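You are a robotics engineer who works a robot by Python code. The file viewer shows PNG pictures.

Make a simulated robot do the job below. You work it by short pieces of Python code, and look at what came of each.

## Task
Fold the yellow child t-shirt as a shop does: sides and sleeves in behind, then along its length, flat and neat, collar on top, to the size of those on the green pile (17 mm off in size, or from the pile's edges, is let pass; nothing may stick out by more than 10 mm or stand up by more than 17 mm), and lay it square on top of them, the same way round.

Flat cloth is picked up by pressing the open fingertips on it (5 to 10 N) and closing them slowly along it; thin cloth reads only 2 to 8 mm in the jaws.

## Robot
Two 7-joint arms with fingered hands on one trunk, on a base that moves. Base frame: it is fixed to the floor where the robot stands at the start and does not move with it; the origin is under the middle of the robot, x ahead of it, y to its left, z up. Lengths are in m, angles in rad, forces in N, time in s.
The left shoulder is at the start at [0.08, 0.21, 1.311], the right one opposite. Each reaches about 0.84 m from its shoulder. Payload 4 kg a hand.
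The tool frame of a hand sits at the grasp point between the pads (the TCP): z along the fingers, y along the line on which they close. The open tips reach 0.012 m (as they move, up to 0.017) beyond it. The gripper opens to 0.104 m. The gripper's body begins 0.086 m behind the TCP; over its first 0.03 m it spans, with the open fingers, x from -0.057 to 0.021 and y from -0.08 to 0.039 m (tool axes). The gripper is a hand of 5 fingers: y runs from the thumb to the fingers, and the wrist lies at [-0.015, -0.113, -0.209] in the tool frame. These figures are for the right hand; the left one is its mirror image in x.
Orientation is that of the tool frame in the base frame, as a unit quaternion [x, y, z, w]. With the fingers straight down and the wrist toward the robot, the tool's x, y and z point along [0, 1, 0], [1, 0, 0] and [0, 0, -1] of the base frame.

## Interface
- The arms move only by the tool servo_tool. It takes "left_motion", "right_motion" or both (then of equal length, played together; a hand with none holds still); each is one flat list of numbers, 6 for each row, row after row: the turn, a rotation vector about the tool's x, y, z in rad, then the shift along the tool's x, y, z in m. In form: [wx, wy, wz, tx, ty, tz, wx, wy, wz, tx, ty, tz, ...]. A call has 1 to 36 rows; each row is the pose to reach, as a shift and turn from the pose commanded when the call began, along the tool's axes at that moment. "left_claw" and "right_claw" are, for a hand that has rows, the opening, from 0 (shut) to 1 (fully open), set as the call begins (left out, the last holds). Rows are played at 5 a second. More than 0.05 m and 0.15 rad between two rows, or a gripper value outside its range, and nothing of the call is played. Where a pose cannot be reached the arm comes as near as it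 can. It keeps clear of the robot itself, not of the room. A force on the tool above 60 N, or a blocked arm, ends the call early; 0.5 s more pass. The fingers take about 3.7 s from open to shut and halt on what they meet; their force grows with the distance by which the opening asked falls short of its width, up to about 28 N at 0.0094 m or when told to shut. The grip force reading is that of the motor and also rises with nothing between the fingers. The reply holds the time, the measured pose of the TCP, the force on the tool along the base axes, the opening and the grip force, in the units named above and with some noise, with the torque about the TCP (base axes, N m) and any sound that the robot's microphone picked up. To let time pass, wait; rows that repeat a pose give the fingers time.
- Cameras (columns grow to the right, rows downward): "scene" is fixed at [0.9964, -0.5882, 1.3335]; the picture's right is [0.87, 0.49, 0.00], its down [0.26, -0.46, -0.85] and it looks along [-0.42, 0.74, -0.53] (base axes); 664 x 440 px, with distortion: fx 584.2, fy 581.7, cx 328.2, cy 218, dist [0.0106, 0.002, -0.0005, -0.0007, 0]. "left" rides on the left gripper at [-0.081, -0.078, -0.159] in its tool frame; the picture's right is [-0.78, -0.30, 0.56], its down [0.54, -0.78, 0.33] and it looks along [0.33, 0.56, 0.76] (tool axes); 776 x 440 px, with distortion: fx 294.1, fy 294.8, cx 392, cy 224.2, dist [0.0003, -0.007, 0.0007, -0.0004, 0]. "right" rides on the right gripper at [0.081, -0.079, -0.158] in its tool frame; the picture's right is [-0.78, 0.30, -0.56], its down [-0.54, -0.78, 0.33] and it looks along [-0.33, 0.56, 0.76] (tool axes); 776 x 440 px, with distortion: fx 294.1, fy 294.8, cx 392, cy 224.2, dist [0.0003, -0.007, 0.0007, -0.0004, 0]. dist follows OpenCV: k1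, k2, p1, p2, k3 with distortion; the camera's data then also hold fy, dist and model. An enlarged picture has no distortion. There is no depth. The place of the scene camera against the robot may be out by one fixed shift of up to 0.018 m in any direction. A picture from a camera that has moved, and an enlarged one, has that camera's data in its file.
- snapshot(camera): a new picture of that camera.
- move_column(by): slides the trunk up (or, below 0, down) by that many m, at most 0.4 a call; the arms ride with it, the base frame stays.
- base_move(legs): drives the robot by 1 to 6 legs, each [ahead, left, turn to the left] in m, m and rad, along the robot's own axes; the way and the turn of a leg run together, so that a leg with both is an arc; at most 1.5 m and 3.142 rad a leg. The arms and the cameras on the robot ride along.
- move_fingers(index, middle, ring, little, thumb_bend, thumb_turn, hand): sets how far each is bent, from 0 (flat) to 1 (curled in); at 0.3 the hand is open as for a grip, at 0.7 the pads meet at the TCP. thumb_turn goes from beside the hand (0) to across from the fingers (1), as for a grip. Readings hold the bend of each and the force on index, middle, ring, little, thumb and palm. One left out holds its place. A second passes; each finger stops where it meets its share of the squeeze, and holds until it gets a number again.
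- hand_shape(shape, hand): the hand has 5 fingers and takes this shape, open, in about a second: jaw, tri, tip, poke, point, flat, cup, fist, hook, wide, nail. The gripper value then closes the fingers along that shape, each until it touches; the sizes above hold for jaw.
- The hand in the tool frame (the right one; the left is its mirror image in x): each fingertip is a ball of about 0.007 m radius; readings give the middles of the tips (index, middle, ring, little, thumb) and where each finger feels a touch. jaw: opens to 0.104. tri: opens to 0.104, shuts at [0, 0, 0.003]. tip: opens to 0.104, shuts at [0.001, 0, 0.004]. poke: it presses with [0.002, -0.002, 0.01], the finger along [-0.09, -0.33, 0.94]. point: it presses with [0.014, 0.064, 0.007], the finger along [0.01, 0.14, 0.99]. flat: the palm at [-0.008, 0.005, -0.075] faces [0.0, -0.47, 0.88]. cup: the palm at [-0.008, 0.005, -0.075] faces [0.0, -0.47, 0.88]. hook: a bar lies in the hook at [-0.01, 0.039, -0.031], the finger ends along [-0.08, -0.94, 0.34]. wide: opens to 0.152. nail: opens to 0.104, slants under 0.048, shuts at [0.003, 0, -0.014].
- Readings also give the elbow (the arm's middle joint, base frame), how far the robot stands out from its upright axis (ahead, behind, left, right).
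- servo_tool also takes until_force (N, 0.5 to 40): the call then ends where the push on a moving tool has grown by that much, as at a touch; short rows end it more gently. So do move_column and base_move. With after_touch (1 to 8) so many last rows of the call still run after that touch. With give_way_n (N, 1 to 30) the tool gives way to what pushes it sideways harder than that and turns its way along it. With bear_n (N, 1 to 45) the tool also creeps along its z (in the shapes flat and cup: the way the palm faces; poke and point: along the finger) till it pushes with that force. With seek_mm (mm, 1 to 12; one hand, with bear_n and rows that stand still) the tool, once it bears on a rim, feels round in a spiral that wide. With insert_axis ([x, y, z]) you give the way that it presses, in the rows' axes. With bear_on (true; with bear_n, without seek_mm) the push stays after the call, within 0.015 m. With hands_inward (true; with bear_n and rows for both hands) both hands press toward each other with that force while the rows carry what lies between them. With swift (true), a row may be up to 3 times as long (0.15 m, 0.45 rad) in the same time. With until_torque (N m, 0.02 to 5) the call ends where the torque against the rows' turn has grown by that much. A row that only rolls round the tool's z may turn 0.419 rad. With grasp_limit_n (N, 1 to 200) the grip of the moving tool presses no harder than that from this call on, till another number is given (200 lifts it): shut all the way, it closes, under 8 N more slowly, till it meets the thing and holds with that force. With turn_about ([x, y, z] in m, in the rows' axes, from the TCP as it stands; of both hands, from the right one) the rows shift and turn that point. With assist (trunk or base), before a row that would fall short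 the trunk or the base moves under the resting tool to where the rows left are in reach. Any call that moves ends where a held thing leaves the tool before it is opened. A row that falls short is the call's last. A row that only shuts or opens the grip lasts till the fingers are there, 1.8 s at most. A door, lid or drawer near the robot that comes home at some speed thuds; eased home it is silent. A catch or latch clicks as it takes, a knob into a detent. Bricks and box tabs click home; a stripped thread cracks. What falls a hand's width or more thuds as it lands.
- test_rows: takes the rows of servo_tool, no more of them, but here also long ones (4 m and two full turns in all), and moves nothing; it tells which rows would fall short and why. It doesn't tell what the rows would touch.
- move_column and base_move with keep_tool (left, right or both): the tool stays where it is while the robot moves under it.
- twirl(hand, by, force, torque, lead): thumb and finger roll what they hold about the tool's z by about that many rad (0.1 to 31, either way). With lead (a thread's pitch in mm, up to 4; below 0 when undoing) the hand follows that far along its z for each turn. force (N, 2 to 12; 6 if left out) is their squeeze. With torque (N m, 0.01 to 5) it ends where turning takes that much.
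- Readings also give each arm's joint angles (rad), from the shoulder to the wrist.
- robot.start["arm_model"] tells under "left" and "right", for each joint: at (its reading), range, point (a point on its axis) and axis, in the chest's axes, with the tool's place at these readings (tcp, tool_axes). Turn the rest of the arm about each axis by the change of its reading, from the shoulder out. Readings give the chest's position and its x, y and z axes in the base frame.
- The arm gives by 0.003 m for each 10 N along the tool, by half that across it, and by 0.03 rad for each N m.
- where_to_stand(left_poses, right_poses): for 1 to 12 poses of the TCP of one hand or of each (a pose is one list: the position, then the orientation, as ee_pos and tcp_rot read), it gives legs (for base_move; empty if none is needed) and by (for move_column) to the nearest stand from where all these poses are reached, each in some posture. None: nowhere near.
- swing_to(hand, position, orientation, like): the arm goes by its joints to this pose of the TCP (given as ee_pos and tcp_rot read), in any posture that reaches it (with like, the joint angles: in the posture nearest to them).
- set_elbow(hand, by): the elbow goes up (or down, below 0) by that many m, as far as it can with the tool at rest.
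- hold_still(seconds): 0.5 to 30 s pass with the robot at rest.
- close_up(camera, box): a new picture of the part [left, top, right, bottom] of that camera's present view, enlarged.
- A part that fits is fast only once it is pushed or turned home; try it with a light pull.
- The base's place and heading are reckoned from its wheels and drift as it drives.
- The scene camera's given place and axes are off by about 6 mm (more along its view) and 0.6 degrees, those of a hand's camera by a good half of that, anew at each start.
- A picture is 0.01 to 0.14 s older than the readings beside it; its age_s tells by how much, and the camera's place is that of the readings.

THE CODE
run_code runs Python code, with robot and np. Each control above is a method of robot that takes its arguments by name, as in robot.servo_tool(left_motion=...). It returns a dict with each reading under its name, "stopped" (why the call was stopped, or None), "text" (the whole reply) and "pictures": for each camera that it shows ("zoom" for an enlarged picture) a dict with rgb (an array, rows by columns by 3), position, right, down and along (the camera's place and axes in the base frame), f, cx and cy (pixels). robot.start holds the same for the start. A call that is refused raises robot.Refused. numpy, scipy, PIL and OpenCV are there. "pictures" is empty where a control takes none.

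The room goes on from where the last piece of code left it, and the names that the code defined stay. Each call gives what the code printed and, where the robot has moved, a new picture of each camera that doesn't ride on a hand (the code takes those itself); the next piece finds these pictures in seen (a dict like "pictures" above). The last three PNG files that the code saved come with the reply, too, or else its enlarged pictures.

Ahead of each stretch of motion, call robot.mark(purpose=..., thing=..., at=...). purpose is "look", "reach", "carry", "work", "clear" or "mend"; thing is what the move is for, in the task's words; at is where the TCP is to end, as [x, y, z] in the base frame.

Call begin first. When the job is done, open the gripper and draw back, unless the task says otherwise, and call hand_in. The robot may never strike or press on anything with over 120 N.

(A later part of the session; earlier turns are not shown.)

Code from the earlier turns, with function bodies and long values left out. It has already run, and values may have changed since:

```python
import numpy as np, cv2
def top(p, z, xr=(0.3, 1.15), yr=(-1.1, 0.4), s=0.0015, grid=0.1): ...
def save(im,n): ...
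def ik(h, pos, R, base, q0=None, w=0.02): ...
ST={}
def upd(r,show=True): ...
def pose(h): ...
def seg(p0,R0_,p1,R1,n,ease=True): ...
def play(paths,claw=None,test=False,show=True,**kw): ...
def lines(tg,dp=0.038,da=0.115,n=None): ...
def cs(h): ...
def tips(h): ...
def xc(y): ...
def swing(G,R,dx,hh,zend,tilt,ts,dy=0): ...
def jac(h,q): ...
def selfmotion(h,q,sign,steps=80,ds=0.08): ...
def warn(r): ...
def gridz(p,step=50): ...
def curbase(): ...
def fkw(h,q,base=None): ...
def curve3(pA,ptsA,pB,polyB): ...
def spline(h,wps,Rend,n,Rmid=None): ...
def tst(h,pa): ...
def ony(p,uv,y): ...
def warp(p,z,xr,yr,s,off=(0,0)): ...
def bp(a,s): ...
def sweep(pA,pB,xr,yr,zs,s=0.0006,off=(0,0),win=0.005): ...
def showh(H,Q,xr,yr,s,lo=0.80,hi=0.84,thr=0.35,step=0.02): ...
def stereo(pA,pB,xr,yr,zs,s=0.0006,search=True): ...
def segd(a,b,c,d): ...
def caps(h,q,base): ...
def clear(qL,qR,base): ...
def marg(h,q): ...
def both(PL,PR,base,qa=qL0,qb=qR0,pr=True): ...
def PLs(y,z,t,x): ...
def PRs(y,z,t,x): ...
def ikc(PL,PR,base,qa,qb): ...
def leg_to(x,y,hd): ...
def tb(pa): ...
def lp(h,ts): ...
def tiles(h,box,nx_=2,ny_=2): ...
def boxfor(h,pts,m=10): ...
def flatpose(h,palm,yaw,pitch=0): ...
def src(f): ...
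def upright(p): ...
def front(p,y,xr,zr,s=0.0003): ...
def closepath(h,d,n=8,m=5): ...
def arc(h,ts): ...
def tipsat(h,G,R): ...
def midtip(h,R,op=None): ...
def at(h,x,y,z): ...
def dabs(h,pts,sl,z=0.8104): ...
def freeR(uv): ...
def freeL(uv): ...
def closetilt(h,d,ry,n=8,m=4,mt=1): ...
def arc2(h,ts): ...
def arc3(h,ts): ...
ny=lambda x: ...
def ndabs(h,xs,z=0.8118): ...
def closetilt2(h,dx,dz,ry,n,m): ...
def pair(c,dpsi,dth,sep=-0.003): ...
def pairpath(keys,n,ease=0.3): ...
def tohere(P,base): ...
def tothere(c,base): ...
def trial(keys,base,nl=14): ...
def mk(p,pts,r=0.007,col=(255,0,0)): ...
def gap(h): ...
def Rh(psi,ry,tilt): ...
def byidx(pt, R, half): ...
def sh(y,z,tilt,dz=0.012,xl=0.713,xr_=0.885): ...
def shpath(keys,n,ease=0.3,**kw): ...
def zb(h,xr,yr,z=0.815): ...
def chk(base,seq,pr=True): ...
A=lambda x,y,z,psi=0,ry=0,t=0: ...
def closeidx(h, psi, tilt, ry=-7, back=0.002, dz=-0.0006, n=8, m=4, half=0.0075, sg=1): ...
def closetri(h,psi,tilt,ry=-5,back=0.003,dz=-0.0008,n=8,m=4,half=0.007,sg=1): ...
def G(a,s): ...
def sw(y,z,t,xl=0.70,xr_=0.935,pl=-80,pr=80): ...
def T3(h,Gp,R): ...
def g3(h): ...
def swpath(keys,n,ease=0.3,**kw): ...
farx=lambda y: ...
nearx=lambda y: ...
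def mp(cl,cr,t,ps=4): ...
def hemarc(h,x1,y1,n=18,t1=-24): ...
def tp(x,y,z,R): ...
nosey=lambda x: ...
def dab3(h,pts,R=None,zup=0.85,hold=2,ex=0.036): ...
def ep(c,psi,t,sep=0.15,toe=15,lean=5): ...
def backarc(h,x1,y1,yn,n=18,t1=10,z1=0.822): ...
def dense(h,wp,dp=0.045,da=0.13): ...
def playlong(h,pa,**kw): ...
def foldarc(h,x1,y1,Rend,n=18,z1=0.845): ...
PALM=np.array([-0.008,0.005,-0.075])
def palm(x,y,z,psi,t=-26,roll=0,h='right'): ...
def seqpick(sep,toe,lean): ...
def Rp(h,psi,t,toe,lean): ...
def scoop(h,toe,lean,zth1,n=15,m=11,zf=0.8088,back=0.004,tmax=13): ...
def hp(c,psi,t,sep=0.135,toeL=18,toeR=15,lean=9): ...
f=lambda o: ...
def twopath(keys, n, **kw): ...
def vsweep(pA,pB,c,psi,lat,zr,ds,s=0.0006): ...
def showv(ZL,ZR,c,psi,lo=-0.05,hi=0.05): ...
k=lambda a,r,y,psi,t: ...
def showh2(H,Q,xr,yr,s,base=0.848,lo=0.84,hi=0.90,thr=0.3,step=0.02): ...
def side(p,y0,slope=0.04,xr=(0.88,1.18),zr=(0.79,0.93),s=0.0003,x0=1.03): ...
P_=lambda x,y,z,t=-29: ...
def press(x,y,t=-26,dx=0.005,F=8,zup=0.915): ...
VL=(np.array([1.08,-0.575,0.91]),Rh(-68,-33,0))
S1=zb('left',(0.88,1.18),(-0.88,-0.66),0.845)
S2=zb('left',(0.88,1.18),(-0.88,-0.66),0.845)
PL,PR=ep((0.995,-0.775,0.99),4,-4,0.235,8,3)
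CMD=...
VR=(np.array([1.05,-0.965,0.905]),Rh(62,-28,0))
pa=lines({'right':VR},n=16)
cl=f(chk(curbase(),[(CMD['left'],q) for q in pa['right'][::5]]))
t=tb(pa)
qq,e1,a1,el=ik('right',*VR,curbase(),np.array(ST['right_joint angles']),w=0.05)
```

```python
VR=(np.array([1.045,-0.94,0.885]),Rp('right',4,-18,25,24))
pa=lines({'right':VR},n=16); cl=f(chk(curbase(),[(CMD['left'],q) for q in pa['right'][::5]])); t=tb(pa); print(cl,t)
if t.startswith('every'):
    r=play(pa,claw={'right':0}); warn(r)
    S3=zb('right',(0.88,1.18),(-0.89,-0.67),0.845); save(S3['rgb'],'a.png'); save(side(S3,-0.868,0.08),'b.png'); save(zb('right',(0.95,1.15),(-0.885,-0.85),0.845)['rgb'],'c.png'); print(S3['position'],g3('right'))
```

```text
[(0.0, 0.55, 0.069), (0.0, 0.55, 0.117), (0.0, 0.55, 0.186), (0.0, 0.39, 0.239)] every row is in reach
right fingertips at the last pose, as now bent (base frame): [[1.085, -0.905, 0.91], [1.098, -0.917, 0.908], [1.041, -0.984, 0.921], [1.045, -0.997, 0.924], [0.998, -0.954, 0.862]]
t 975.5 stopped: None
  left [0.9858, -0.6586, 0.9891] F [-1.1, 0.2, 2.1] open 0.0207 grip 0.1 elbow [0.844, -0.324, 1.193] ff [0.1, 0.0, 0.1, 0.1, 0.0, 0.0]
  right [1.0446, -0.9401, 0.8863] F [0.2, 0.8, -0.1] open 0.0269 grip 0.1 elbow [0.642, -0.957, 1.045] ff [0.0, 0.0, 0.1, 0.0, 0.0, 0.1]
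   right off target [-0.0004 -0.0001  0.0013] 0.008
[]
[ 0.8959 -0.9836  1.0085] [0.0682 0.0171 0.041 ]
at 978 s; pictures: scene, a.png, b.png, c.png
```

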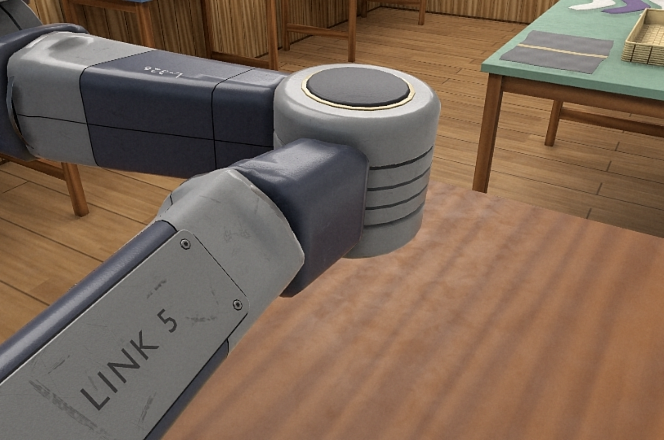

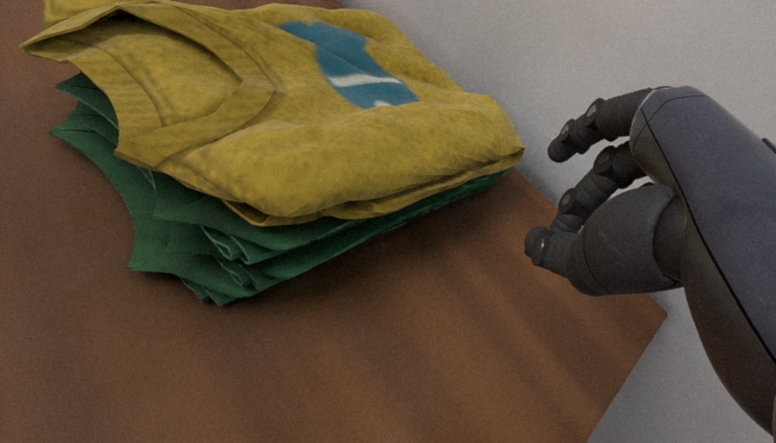

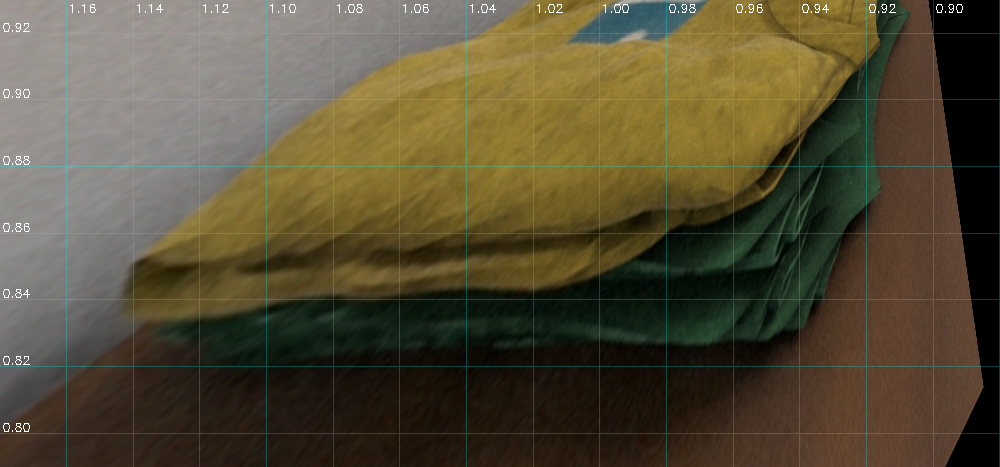

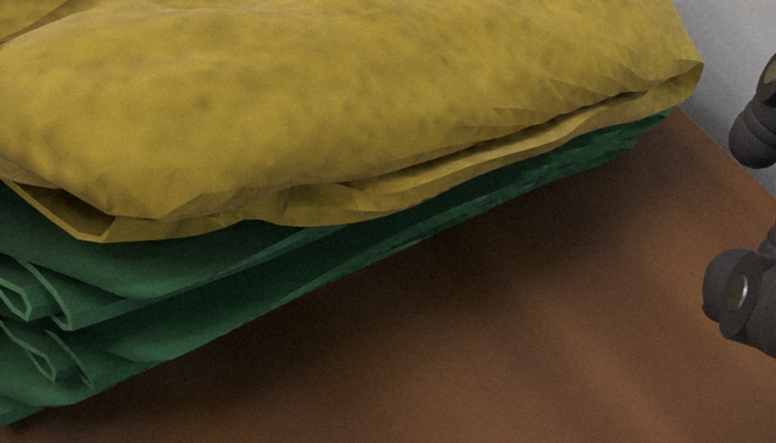

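```python
RtR=Rp('right',4,-10,10,22); RtL=Rp('left',4,-12,10,22)
IDX={'right':np.array([0.007,0.004,0.004]),'left':np.array([-0.007,0.004,0.004])}
def ip(h,x,y,z):
    R=RtR if h=='right' else RtL; return (np.array([x,y,z])-R@IDX[h],R)
sl_=spline('left',[[1.05,-0.63,0.93],ip('left',1.092,-0.645,0.862)[0]],RtL,12)
sr_=seg(*CMD['right'],*ip('right',1.045,-0.905,0.860),12)
pa={'left':sl_,'right':sr_}; t=tb(pa); cl=f(chk(curbase(),[(sl_[-1],sr_[-1]),(ip('left',1.092,-0.675,0.846),ip('right',1.045,-0.868,0.849))])); print(t,cl)
if t.startswith('every'):
    r=play({h:v[:4] for h,v in pa.items()},claw={'left':0.15,'right':0.5},show=False)
    r=play({h:v[4:]+[v[-1]]*2 for h,v in pa.items()},claw={'left':0,'right':0},grasp_limit_n=10); warn(r)
    print(g3('left'),g3('right')); print(tips('left')[[0,1,4]],tips('right')[[0,1,4]])
    save(zb('left',(1.0,1.16),(-0.72,-0.63),0.845)['rgb'],'a.png'); save(zb('right',(0.95,1.15),(-0.92,-0.83),0.845)['rgb'],'b.png')
```

```text
every row is in reach
left fingertips at the last pose, as now bent (base frame): [[1.104, -0.648, 0.867], [1.109, -0.631, 0.861], [1.074, -0.592, 0.903], [1.073, -0.579, 0.905], [1.071, -0.636, 0.855]]
right fingertips at the last pose, as now bent (base frame): [[1.066, -0.899, 0.866], [1.049, -0.919, 0.855], [1.036, -0.958, 0.901], [1.037, -0.971, 0.903], [1.037, -0.912, 0.857]] [(0.0, 0.7, 0.228), (0.0, 0.79, 0.162)]
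t 982.4 stopped: None
  left [1.0887, -0.6367, 0.8627] F [-2.7, -0.1, 1.6] open 0.0 grip 2.8 elbow [0.806, -0.272, 1.087] ff [0.0, 0.0, 0.0, 0.0, 0.0, 0.0]
  right [1.043, -0.9139, 0.8608] F [0.5, -1.8, 0.3] open 0.0 grip 3.2 elbow [0.618, -0.957, 1.023] ff [0.0, 0.0, 0.0, 0.0, 0.1, 0.1]
   left off target [ 0.0001 -0.      0.0004] 0.004
   right off target [ 0.0002 -0.0002  0.0004] 0.005
[]
[0.0127 0.0125 0.0092] [0.0131 0.0121 0.0089]
[[ 1.0914 -0.6466  0.8627]
 [ 1.0948 -0.6307  0.8579]
 [ 1.0841 -0.6371  0.8587]] [[ 1.0444 -0.9033  0.8611]
 [ 1.0494 -0.9192  0.8554]
 [ 1.0385 -0.9143  0.8573]]
at 982 s; pictures: scene, a.png, b.png
```

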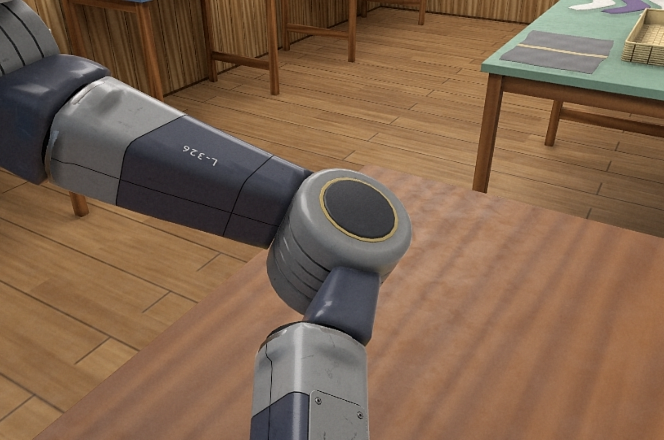

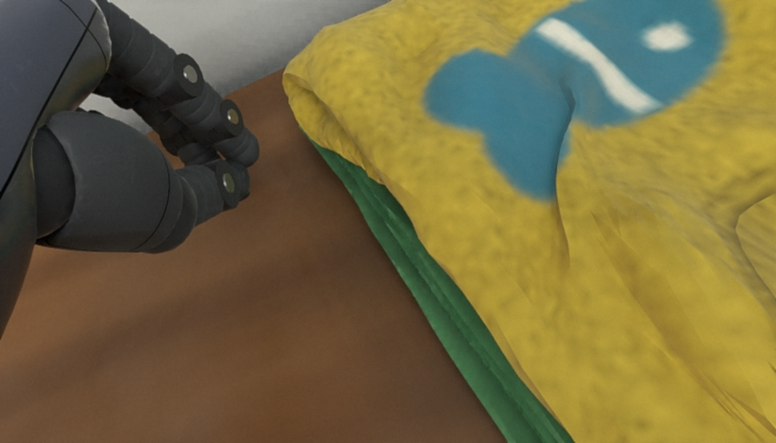

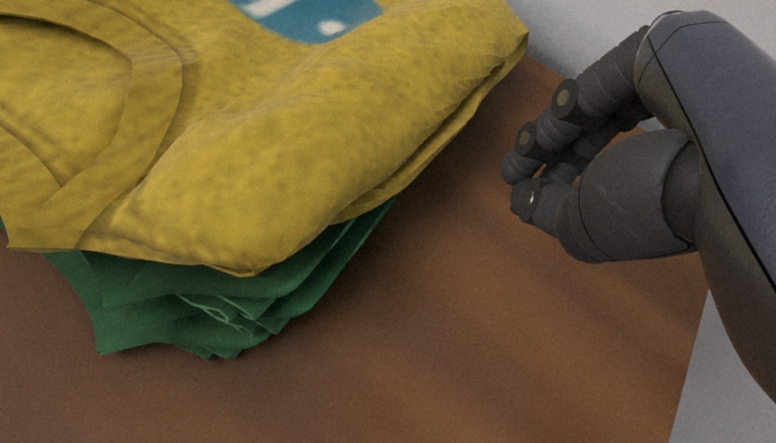

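```python
def edges(name):
    A_=zb('left',(0.92,1.16),(-0.73,-0.65),0.845); B_=zb('right',(0.93,1.16),(-0.90,-0.82),0.845)
    print(A_['position'],B_['position'])
    save(np.hstack([top(A_,0.847,(0.91,1.17),(-0.74,-0.64),0.0003,0.01),top(B_,0.85,(0.91,1.17),(-0.91,-0.81),0.0003,0.01)]),name); return A_,B_
E0=edges('a.png')
```

```text
[ 0.9616 -0.6519  1.0109] [ 0.9219 -0.9253  1.0166]
at 982 s; pictures: a.png
```

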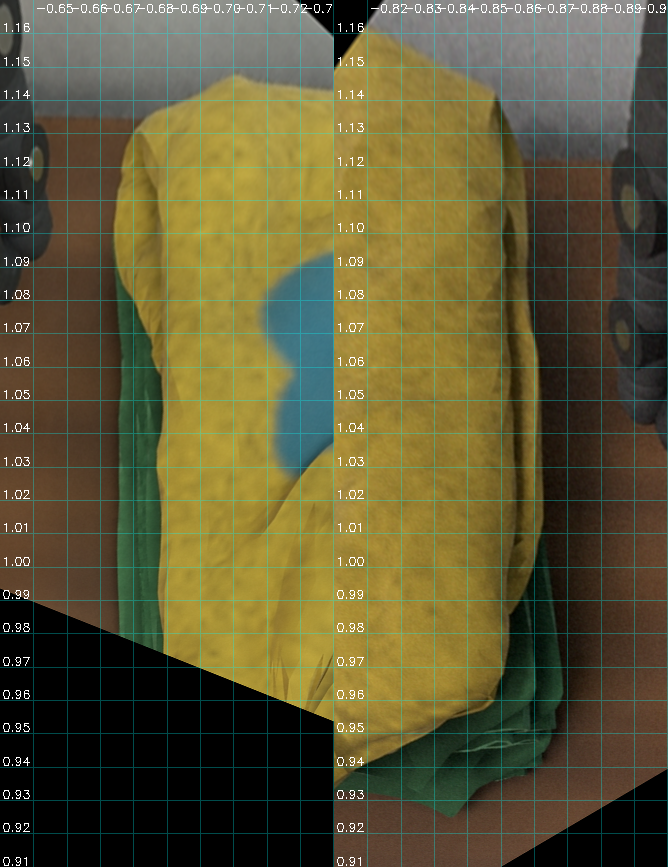

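```python
robot.mark(purpose='work',thing='edges of the yellow t-shirt',at=[1.04,-0.877,0.849])
L_=[(1.097,-0.655,0.850),(1.098,-0.666,0.8455),(1.098,-0.674,0.8455),(1.098,-0.680,0.846),(1.098,-0.680,0.846),(1.098,-0.672,0.846),(1.096,-0.658,0.850),(1.092,-0.646,0.862)]
R_=[(1.042,-0.893,0.853),(1.04,-0.882,0.849),(1.04,-0.874,0.849),(1.04,-0.867,0.8495),(1.04,-0.867,0.8495),(1.04,-0.876,0.849),(1.042,-0.891,0.852),(1.045,-0.904,0.861)]
pa={'left':[ip('left',*v) for v in L_],'right':[ip('right',*v) for v in R_]}
r=play(pa); warn(r)
E1=edges('a.png')
save(np.hstack([top(E0[0],0.847,(0.91,1.17),(-0.74,-0.64),0.0003,0.01),top(E0[1],0.85,(0.91,1.17),(-0.91,-0.81),0.0003,0.01),top(E1[0],0.847,(0.91,1.17),(-0.74,-0.64),0.0003,0.01),top(E1[1],0.85,(0.91,1.17),(-0.91,-0.81),0.0003,0.01)]),'a.png')
save(E1[0]['rgb'],'b.png'); save(E1[1]['rgb'],'c.png')
```

```text
t 984.4 stopped: None
  left [1.0887, -0.6371, 0.8628] F [-2.2, -0.5, -0.1] open 0.0 grip 3.2 elbow [0.805, -0.273, 1.086] ff [0.0, 0.0, 0.0, 0.0, 0.0, 0.0]
  right [1.0419, -0.9127, 0.8614] F [-0.1, 2.5, -1.0] open 0.0 grip 3.5 elbow [0.617, -0.958, 1.024] ff [0.1, 0.1, 0.0, 0.1, 0.1, 0.1]
   left off target [0.0001 0.0006 0.0005] 0.007
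   right off target [-0.0009  0.      0.    ] 0.005
[]
[ 0.961  -0.653   1.0104] [ 0.921  -0.9243  1.0172]
at 984 s; pictures: scene, a.png, b.png, c.png
```

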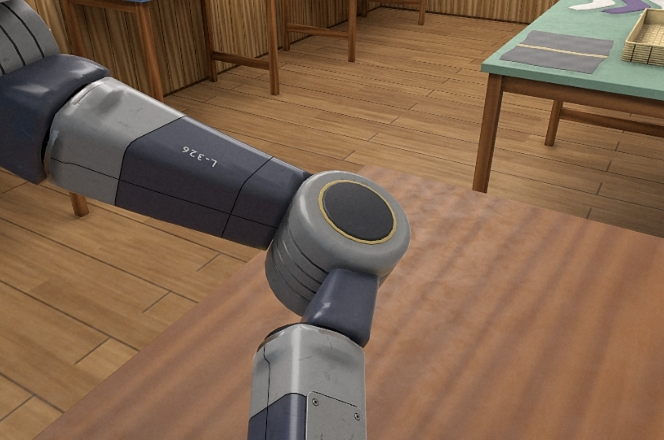

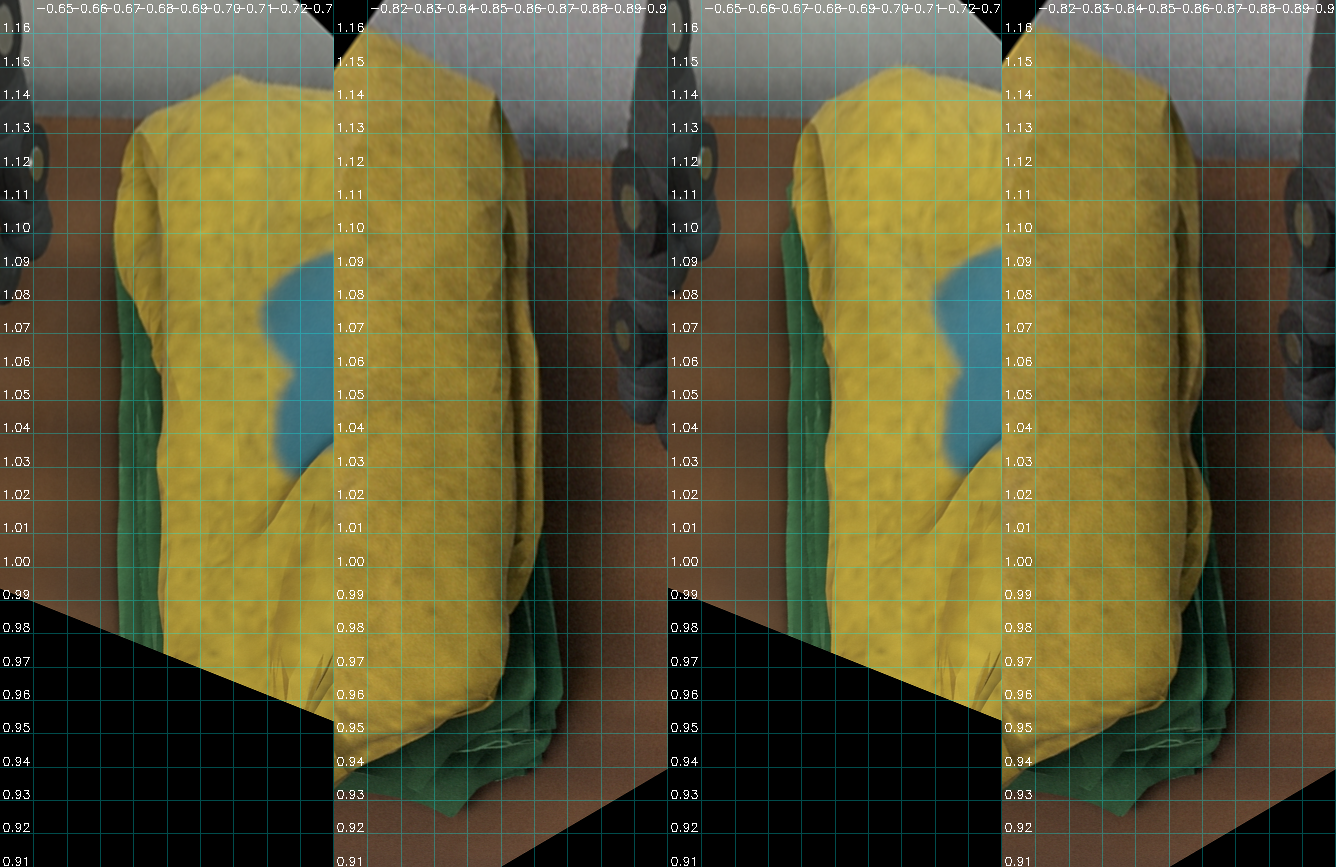

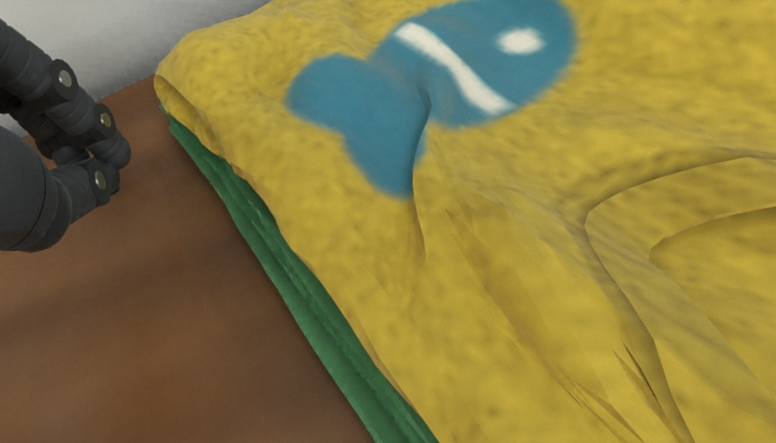

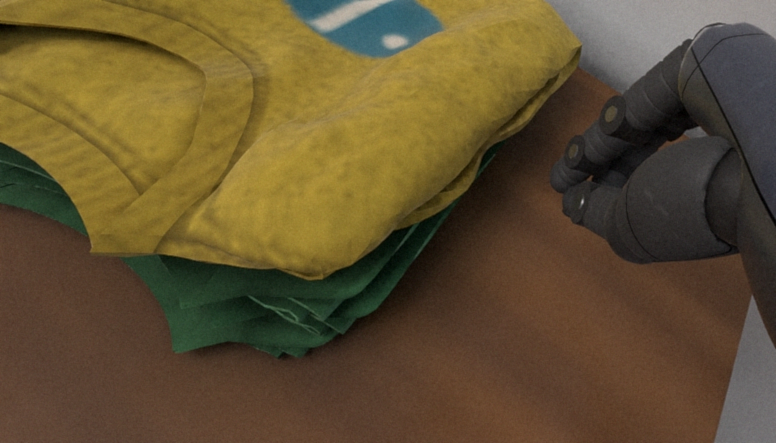

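```python
CMD={h:pose(h) for h in('left','right')}
robot.mark(purpose='clear',thing='yellow t-shirt on the green pile',at=[0.985,-0.66,0.99])
PL,PR=ep((0.995,-0.775,0.99),4,-4,0.235,8,3)
sl_=spline('left',[[1.075,-0.63,0.915],PL[0]],PL[1],9); sr_=spline('right',[[1.035,-0.918,0.915],PR[0]],PR[1],9)
pa={'left':sl_,'right':sr_}
qa=np.array(ST['left_joint angles']); qb=np.array(ST['right_joint angles'])
cl=f(chk(curbase(),list(zip(sl_[::2],sr_[::2])))); t=tb(pa); print(cl,t)
if min(k[2] for k in cl)>0.02 and t.startswith('every'):
    r=play(pa,claw={'left':0.4,'right':0.4}); warn(r)
    ZL=zb('left',(0.9,1.17),(-0.89,-0.66),0.86); ZR=zb('right',(0.9,1.17),(-0.89,-0.66),0.86); save(np.vstack([ZL['rgb'],ZR['rgb']]),'a.png')
    xr,yr=(0.89,1.19),(-0.90,-0.65)
    H,Q,C=stereo(ZL,ZR,xr,yr,np.arange(0.83,0.92,0.001),s=0.0004)
    save(showh2(H,Q,xr,yr,0.0004),'b.png'); save(np.hstack([top(ZL,0.858,xr,yr,0.0004,0.02),top(ZR,0.858,xr,yr,0.0004,0.02)]),'c.png')
```

```text
[(0.0, 0.76, 0.221), (0.0, 0.89, 0.202), (0.0, 0.76, 0.163), (0.0, 0.64, 0.11), (0.0, 0.55, 0.065)] every row is in reach
left fingertips at the last pose, as now bent (base frame): [[0.989, -0.667, 0.987], [0.991, -0.649, 0.987], [0.98, -0.63, 1.055], [0.98, -0.617, 1.059], [0.983, -0.658, 0.988]]
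right fingertips at the last pose, as now bent (base frame): [[1.004, -0.882, 0.986], [1.009, -0.9, 0.986], [0.999, -0.921, 1.054], [1.0, -0.933, 1.058], [0.999, -0.893, 0.987]]
t 986.8 stopped: None
  left [0.9871, -0.6586, 0.99] F [-1.2, 0.9, 2.2] open 0.0417 grip 0.0 elbow [0.844, -0.323, 1.199] ff [0.0, 0.2, 0.1, 0.1, 0.0, 0.0]
  right [1.0024, -0.8922, 0.9896] F [2.3, -0.5, 0.1] open 0.0429 grip 0.0 elbow [0.607, -1.004, 1.073] ff [0.0, 0.0, 0.0, 0.1, 0.0, 0.0]
   left off target [ 0.0003 -0.0008  0.    ] 0.002
   right off target [-0.0008  0.     -0.0004] 0.009
[]
offset -0.002 [0.092 0.111 0.157 0.223 0.204 0.124 0.089 0.078 0.073 0.069 0.066] dv 0.4122847938496823
at 987 s; pictures: scene, a.png, b.png, c.png
```

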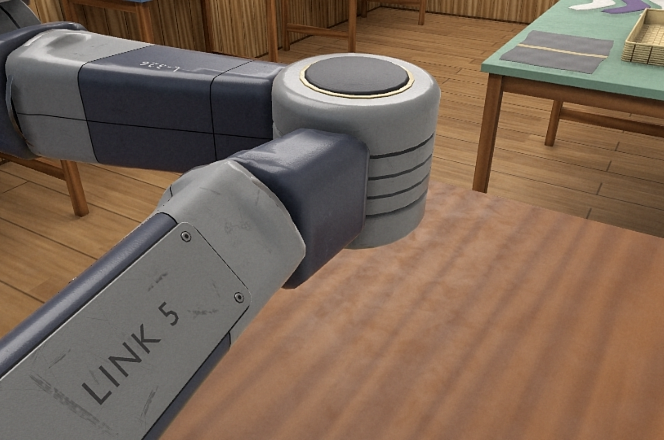

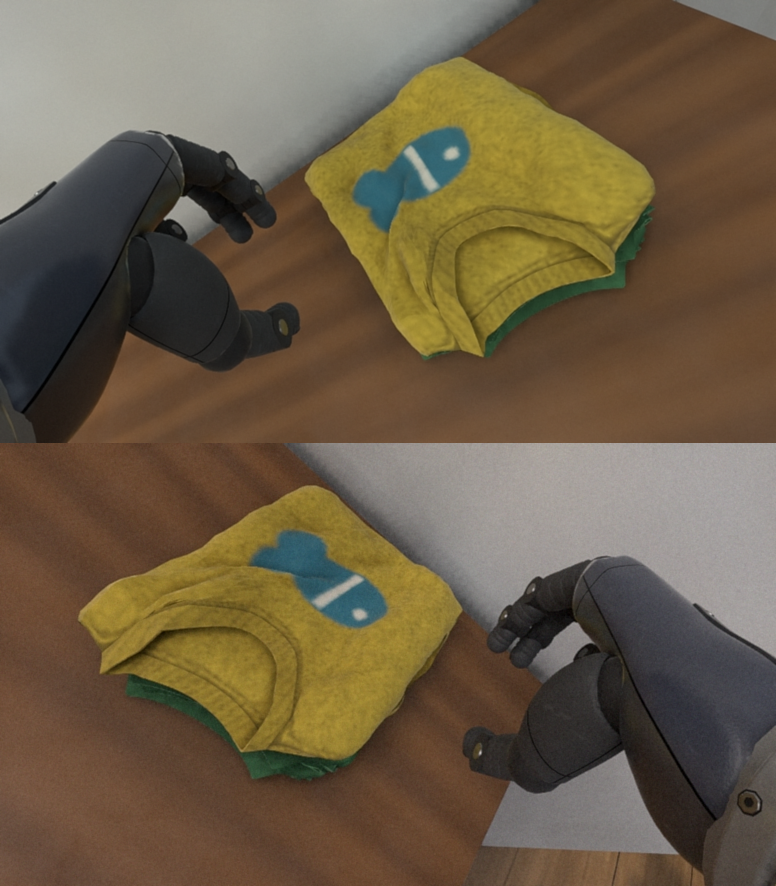

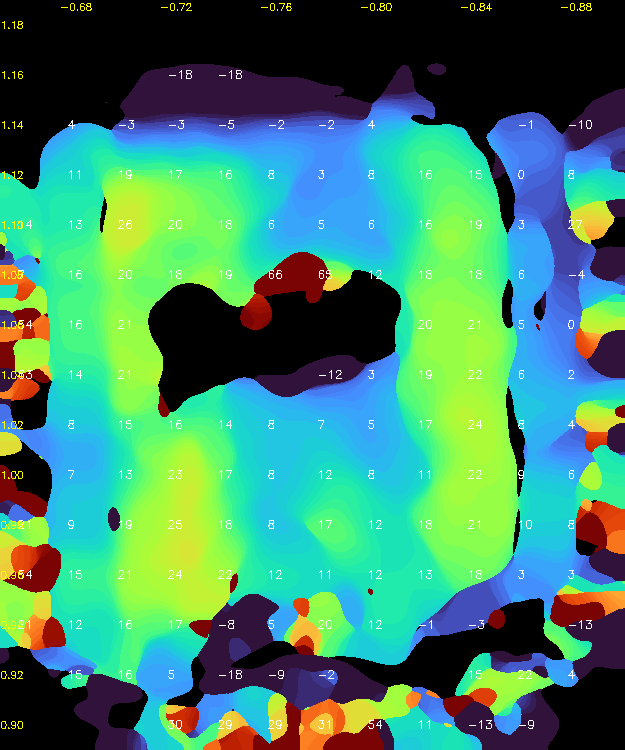

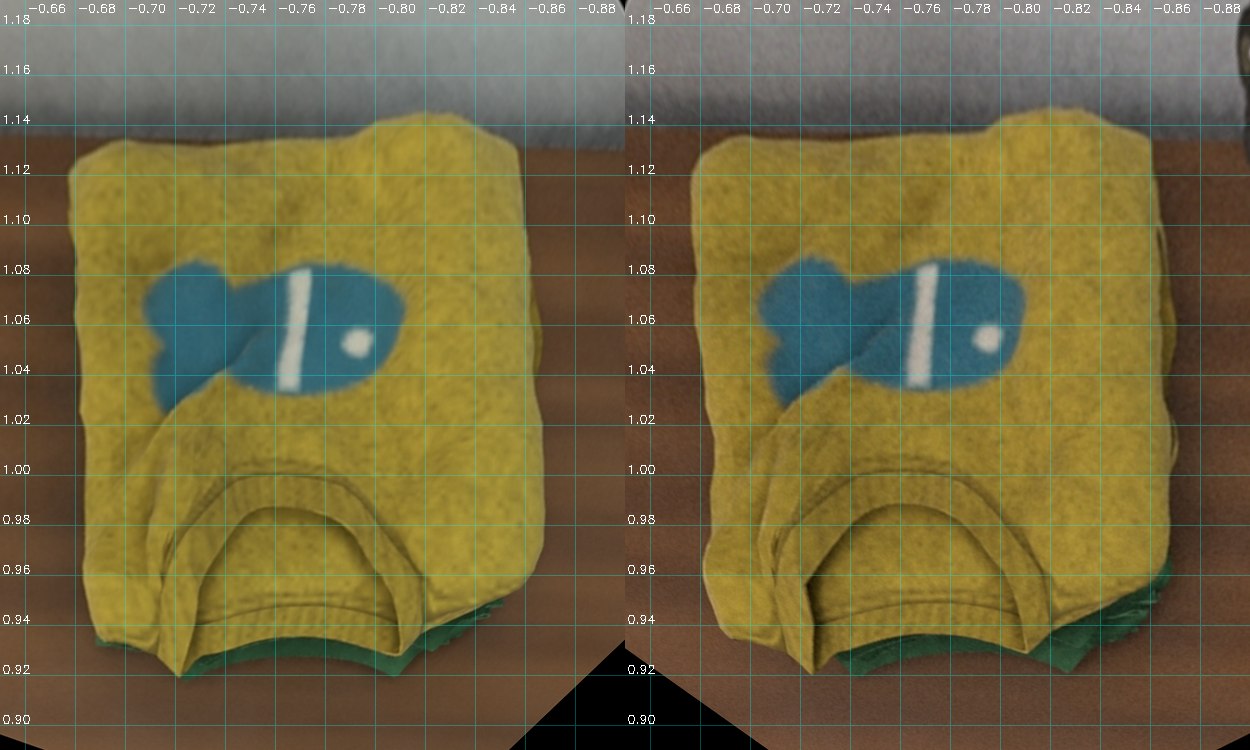

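```python
robot.mark(purpose='work',thing='yellow t-shirt, press flat',at=[float(v) for v in P_(0.94,-0.838,0.856,-25)[0]])
qa=np.array(ST['left_joint angles']); qb=np.array(ST['right_joint angles'])
cl=f(chk(curbase(),[(CMD['left'],P_(x,y,z,-25)) for x,y,z in((0.94,-0.838,0.93),(0.94,-0.838,0.85),(0.93,-0.735,0.905),(0.93,-0.735,0.85),(1.0,-0.727,0.905),(1.0,-0.727,0.85))])); print(cl)
if min(k[2] for k in cl)>0.015:
    r=upd(robot.hand_shape(shape='flat',hand='right'),False); CMD={h:pose(h) for h in('left','right')}
    pa=lines({'right':P_(0.94,-0.838,0.925,-25)}); t=tb(pa); print(t)
    if t.startswith('every'):
        r=play(pa,show=False)
        def press2(x,y,t=-25,F=9,zup=0.905):
            play({'right':dense('right',[P_(x,y,zup,t),P_(x,y,0.888,t),P_(x,y,0.872,t)])},show=False)
            r=play({'right':seg(*CMD['right'],*P_(x,y,0.846,t),4,ease=False)},until_force=F,show=False)
            z0=(CMD['right'][0]+CMD['right'][1]@PALM)[2]; print('press',x,y,'z',round(z0,4),ST['right_force'],tips('right').round(3).tolist())
            play({'right':dense('right',[P_(x,y,z0+0.015,t),P_(x,y,0.89,t),P_(x,y,zup,t)])},show=False)
        press2(0.94,-0.838)
        ZL2=zb('left',(0.9,1.17),(-0.89,-0.66),0.86); save(ZL2['rgb'],'a.png'); save(cs('right')['rgb'],'b.png')
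```

```text
[(0.0, 0.55, 0.132), (0.0, 0.55, 0.164), (0.0, 0.55, 0.078), (0.0, 0.55, 0.119), (0.0, 0.55, 0.052), (0.0, 0.55, 0.09)]
every row is in reach
right fingertips at the last pose, as now bent (base frame): [[1.042, -0.811, 0.914], [1.055, -0.833, 0.913], [1.044, -0.857, 0.907], [1.021, -0.879, 0.911], [0.993, -0.781, 0.919]]
press 0.94 -0.838 z 0.8497 [0.3, -1.2, 10.2] [[1.042, -0.812, 0.847], [1.054, -0.833, 0.847], [1.046, -0.856, 0.846], [1.023, -0.88, 0.846], [0.995, -0.785, 0.848]]
at 994 s; pictures: scene, a.png, b.png
```

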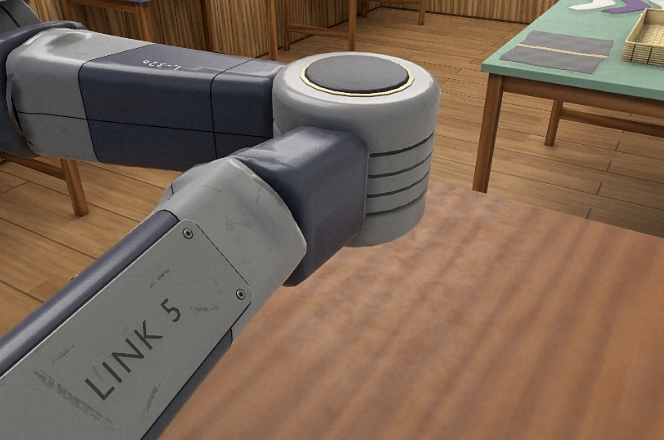

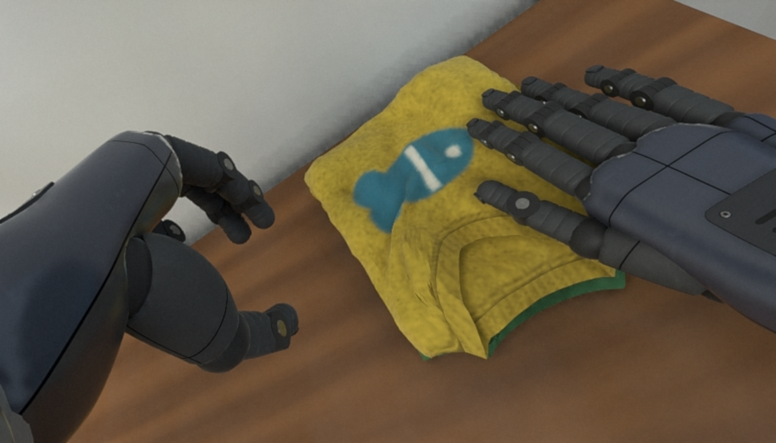

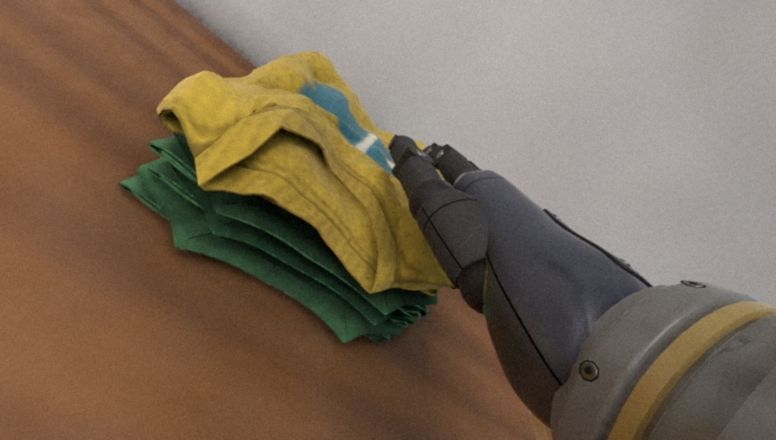

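```python
press2(0.925,-0.735)
press2(1.005,-0.727,F=8)
robot.mark(purpose='clear',thing='yellow t-shirt on the green pile',at=[float(v) for v in PR[0]])
pa={'right':spline('right',[CMD['right'][0]+np.array([-0.012,-0.05,0.035]),CMD['right'][0]+np.array([-0.025,-0.135,0.08]),PR[0]],PR[1],10)}
qa=np.array(ST['left_joint angles']); qb=np.array(ST['right_joint angles'])
cl=f(chk(curbase(),[(CMD['left'],q) for q in pa['right']])); t=tb(pa); print(cl,t)
if min(k[2] for k in cl)>0.02 and t.startswith('every'):
    r=play(pa); warn(r)
    ZL=zb('left',(0.9,1.17),(-0.89,-0.66),0.86); ZR=zb('right',(0.9,1.17),(-0.89,-0.66),0.86); save(np.vstack([ZL['rgb'],ZR['rgb']]),'a.png')
    xr,yr=(0.89,1.19),(-0.90,-0.65)
    H,Q,C=stereo(ZL,ZR,xr,yr,np.arange(0.83,0.92,0.001),s=0.0004)
    save(showh2(H,Q,xr,yr,0.0004),'b.png'); save(np.hstack([top(ZL,0.855,xr,yr,0.0004,0.02),top(ZR,0.855,xr,yr,0.0004,0.02)]),'c.png')
```

```text
press 0.925 -0.735 z 0.8504 [0.6, 1.0, 10.7] [[1.027, -0.708, 0.845], [1.04, -0.729, 0.847], [1.032, -0.751, 0.847], [1.008, -0.776, 0.848], [0.98, -0.681, 0.849]]
press 1.005 -0.727 z 0.8509 [-0.5, 0.1, 10.2] [[1.107, -0.699, 0.855], [1.121, -0.721, 0.847], [1.112, -0.744, 0.846], [1.089, -0.768, 0.847], [1.059, -0.674, 0.848]]
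[(0.0, 0.55, 0.047), (0.0, 0.55, 0.045), (0.0, 0.55, 0.05), (0.0, 0.55, 0.064), (0.0, 0.55, 0.071), (0.0, 0.55, 0.068), (0.0, 0.55, 0.064), (0.0, 0.55, 0.06), (0.0, 0.55, 0.061), (0.0, 0.55, 0.066)] every row is in reach
right fingertips at the last pose, as now bent (base frame): [[1.093, -0.864, 1.021], [1.108, -0.882, 1.016], [1.105, -0.906, 1.02], [1.087, -0.933, 1.029], [1.047, -0.844, 1.043]]
t 1006.5 stopped: None
  left [0.9867, -0.6579, 0.9905] F [-1.2, 1.3, 1.5] open 0.0417 grip 0.1 elbow [0.844, -0.322, 1.199] ff [0.0, 0.0, 0.1, 0.0, 0.0, 0.0]
  right [1.0036, -0.8938, 0.9893] F [1.3, -1.0, -0.4] open 0.0959 grip 0.0 elbow [0.607, -1.005, 1.075] ff [0.1, 0.0, 0.0, 0.1, 0.0, 0.0]
   right off target [ 0.0004 -0.0016 -0.0007] 0.005
[]
offset -0.002 [0.097 0.113 0.159 0.234 0.229 0.137 0.09  0.077 0.072 0.067 0.064] dv 0.42646575535915776
at 1007 s; pictures: scene, a.png, b.png, c.png
```

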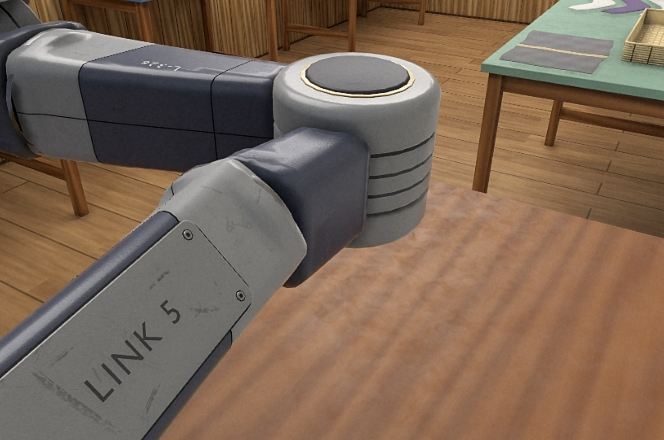

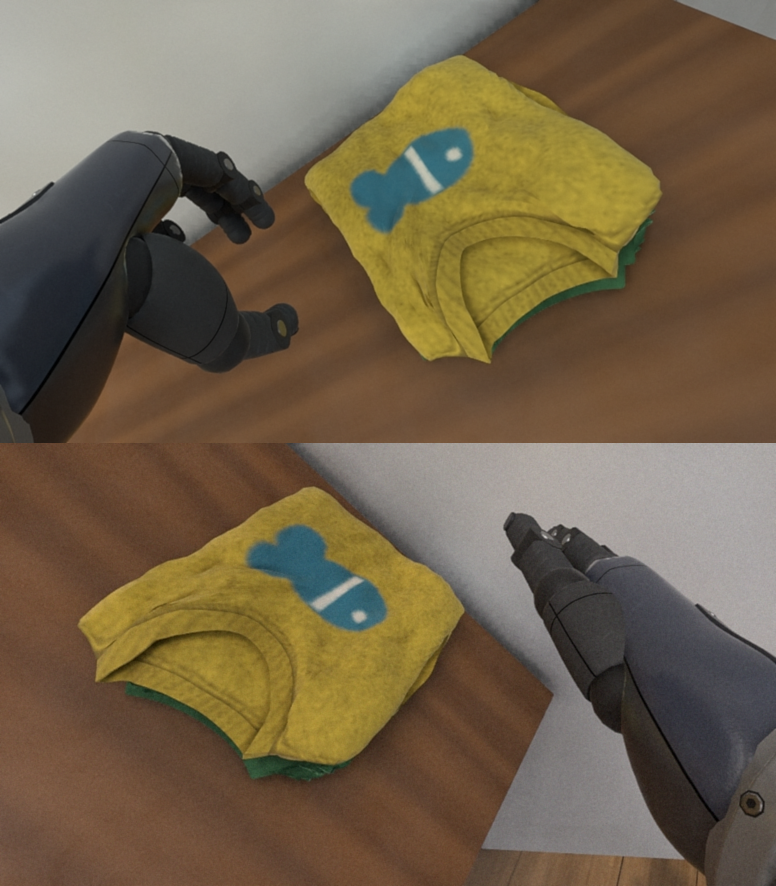

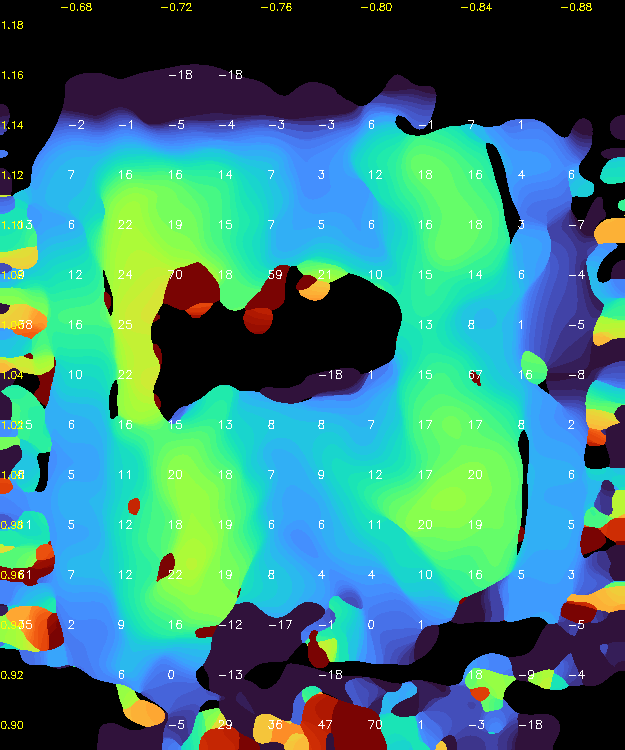

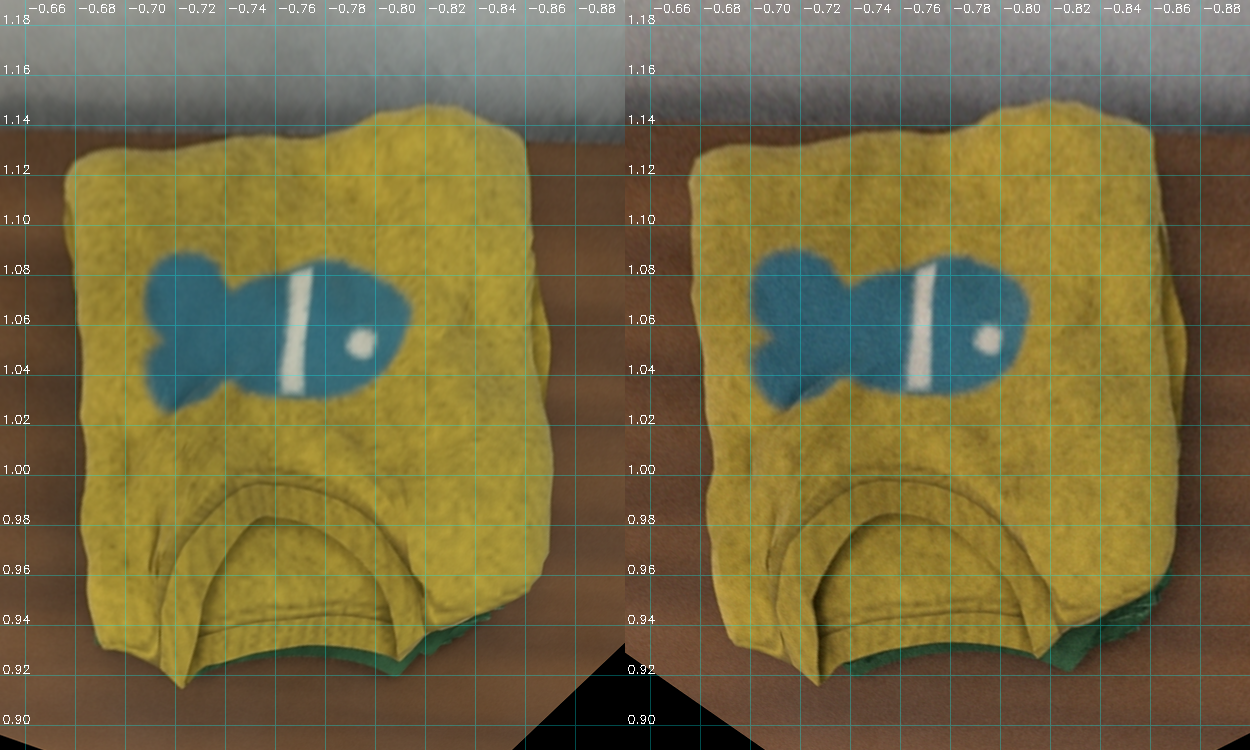

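```python
robot.mark(purpose='work',thing='right edge of the yellow t-shirt',at=[1.055,-0.868,0.847])
r=upd(robot.hand_shape(shape='poke',hand='right'),False); CMD={h:pose(h) for h in('left','right')}
RtR=Rp('right',4,-10,10,20); IDX['right']=np.array([0.002,-0.001,0.003])
pa=lines({'right':ip('right',1.057,-0.903,0.858)},n=9); t=tb(pa); print(t)
if t.startswith('every'):
    r=play(pa); warn(r); print(np.array(ST['right_fingertips'])); print(tips('right'))
    B0=zb('right',(0.93,1.16),(-0.90,-0.82),0.845); save(B0['rgb'],'a.png'); save(top(B0,0.845,(0.91,1.17),(-0.91,-0.81),0.0003,0.01),'b.png'); print(B0['position'])
```

```text
every row is in reach
right fingertips at the last pose, as now bent (base frame): [[1.061, -0.901, 0.858], [1.051, -0.93, 0.896], [1.051, -0.948, 0.898], [1.053, -0.962, 0.899], [1.049, -0.908, 0.898]]
t 1009.7 stopped: None
  left [0.9869, -0.6579, 0.9905] F [-1.2, 1.3, 1.6] open 0.0417 grip 0.0 elbow [0.844, -0.322, 1.199] ff [0.0, 0.1, 0.0, 0.1, 0.0, 0.1]
  right [1.0576, -0.9054, 0.8596] F [-0.6, -0.3, 2.2] open 0.0 grip 0.0 elbow [0.63, -0.952, 1.028] ff [0.1, 0.0, 0.0, 0.0, 0.0, 0.0]
   right off target [-0.0005  0.0002 -0.0008] 0.01
[]
[[ 0.0031  0.      0.0031]
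 [-0.0097 -0.0037 -0.0463]
 [-0.0251 -0.0073 -0.0551]
 [-0.0376 -0.0094 -0.0623]
 [ 0.0056 -0.0036 -0.0413]]
[[ 1.0571 -0.9015  0.8577]
 [ 1.0508 -0.9315  0.8986]
 [ 1.0506 -0.9494  0.9012]
 [ 1.0513 -0.9638  0.9036]
 [ 1.0471 -0.9158  0.8987]]
[ 0.9368 -0.9107  1.0159]
at 1010 s; pictures: scene, a.png, b.png
```

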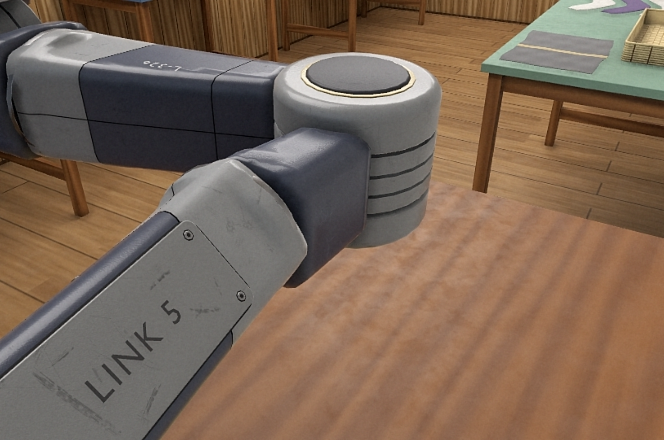

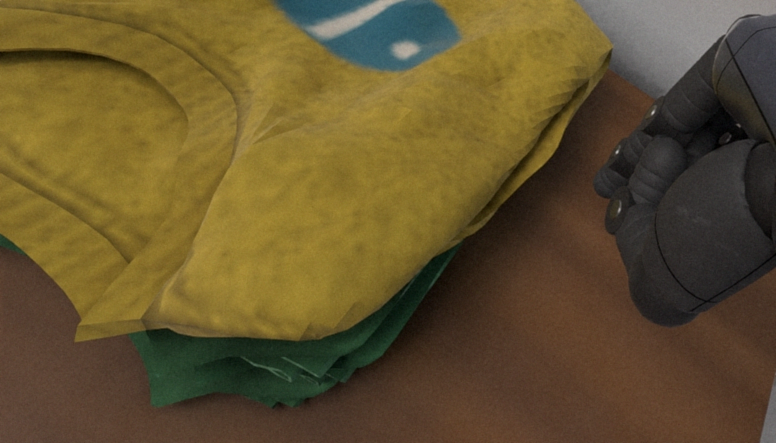

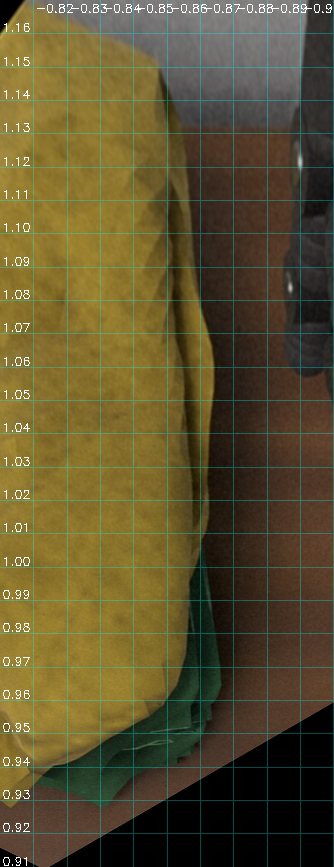

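```python
R_=[(1.06,-0.890,0.849),(1.061,-0.880,0.846),(1.061,-0.873,0.846),(1.061,-0.867,0.8465),(1.061,-0.867,0.8465),(1.06,-0.877,0.846),(1.045,-0.888,0.847),(1.027,-0.885,0.847),(1.025,-0.876,0.847),(1.025,-0.870,0.847),(1.025,-0.870,0.847),(1.027,-0.880,0.847),(1.04,-0.894,0.851),(1.055,-0.903,0.858)]
r=play({'right':[ip('right',*v) for v in R_]}); warn(r)
B1=zb('right',(0.93,1.16),(-0.90,-0.82),0.845); save(B1['rgb'],'a.png')
save(np.hstack([top(B0,0.845,(0.91,1.17),(-0.91,-0.81),0.0003,0.01),top(B1,0.845,(0.91,1.17),(-0.91,-0.81),0.0003,0.01)]),'b.png')
```

```text
t 1013.6 stopped: None
  left [0.9869, -0.6579, 0.9905] F [-1.3, -0.3, 2.3] open 0.0417 grip 0.1 elbow [0.844, -0.322, 1.199] ff [0.1, 0.0, 0.0, 0.0, 0.0, 0.0]
  right [1.0563, -0.9057, 0.8603] F [-0.3, 1.3, 2.7] open 0.0 grip 0.0 elbow [0.626, -0.955, 1.029] ff [0.0, 0.0, 0.0, 0.0, 0.0, 0.1]
   right off target [ 0.0002 -0.0001 -0.0001] 0.005
[]
at 1014 s; pictures: scene, a.png, b.png
```

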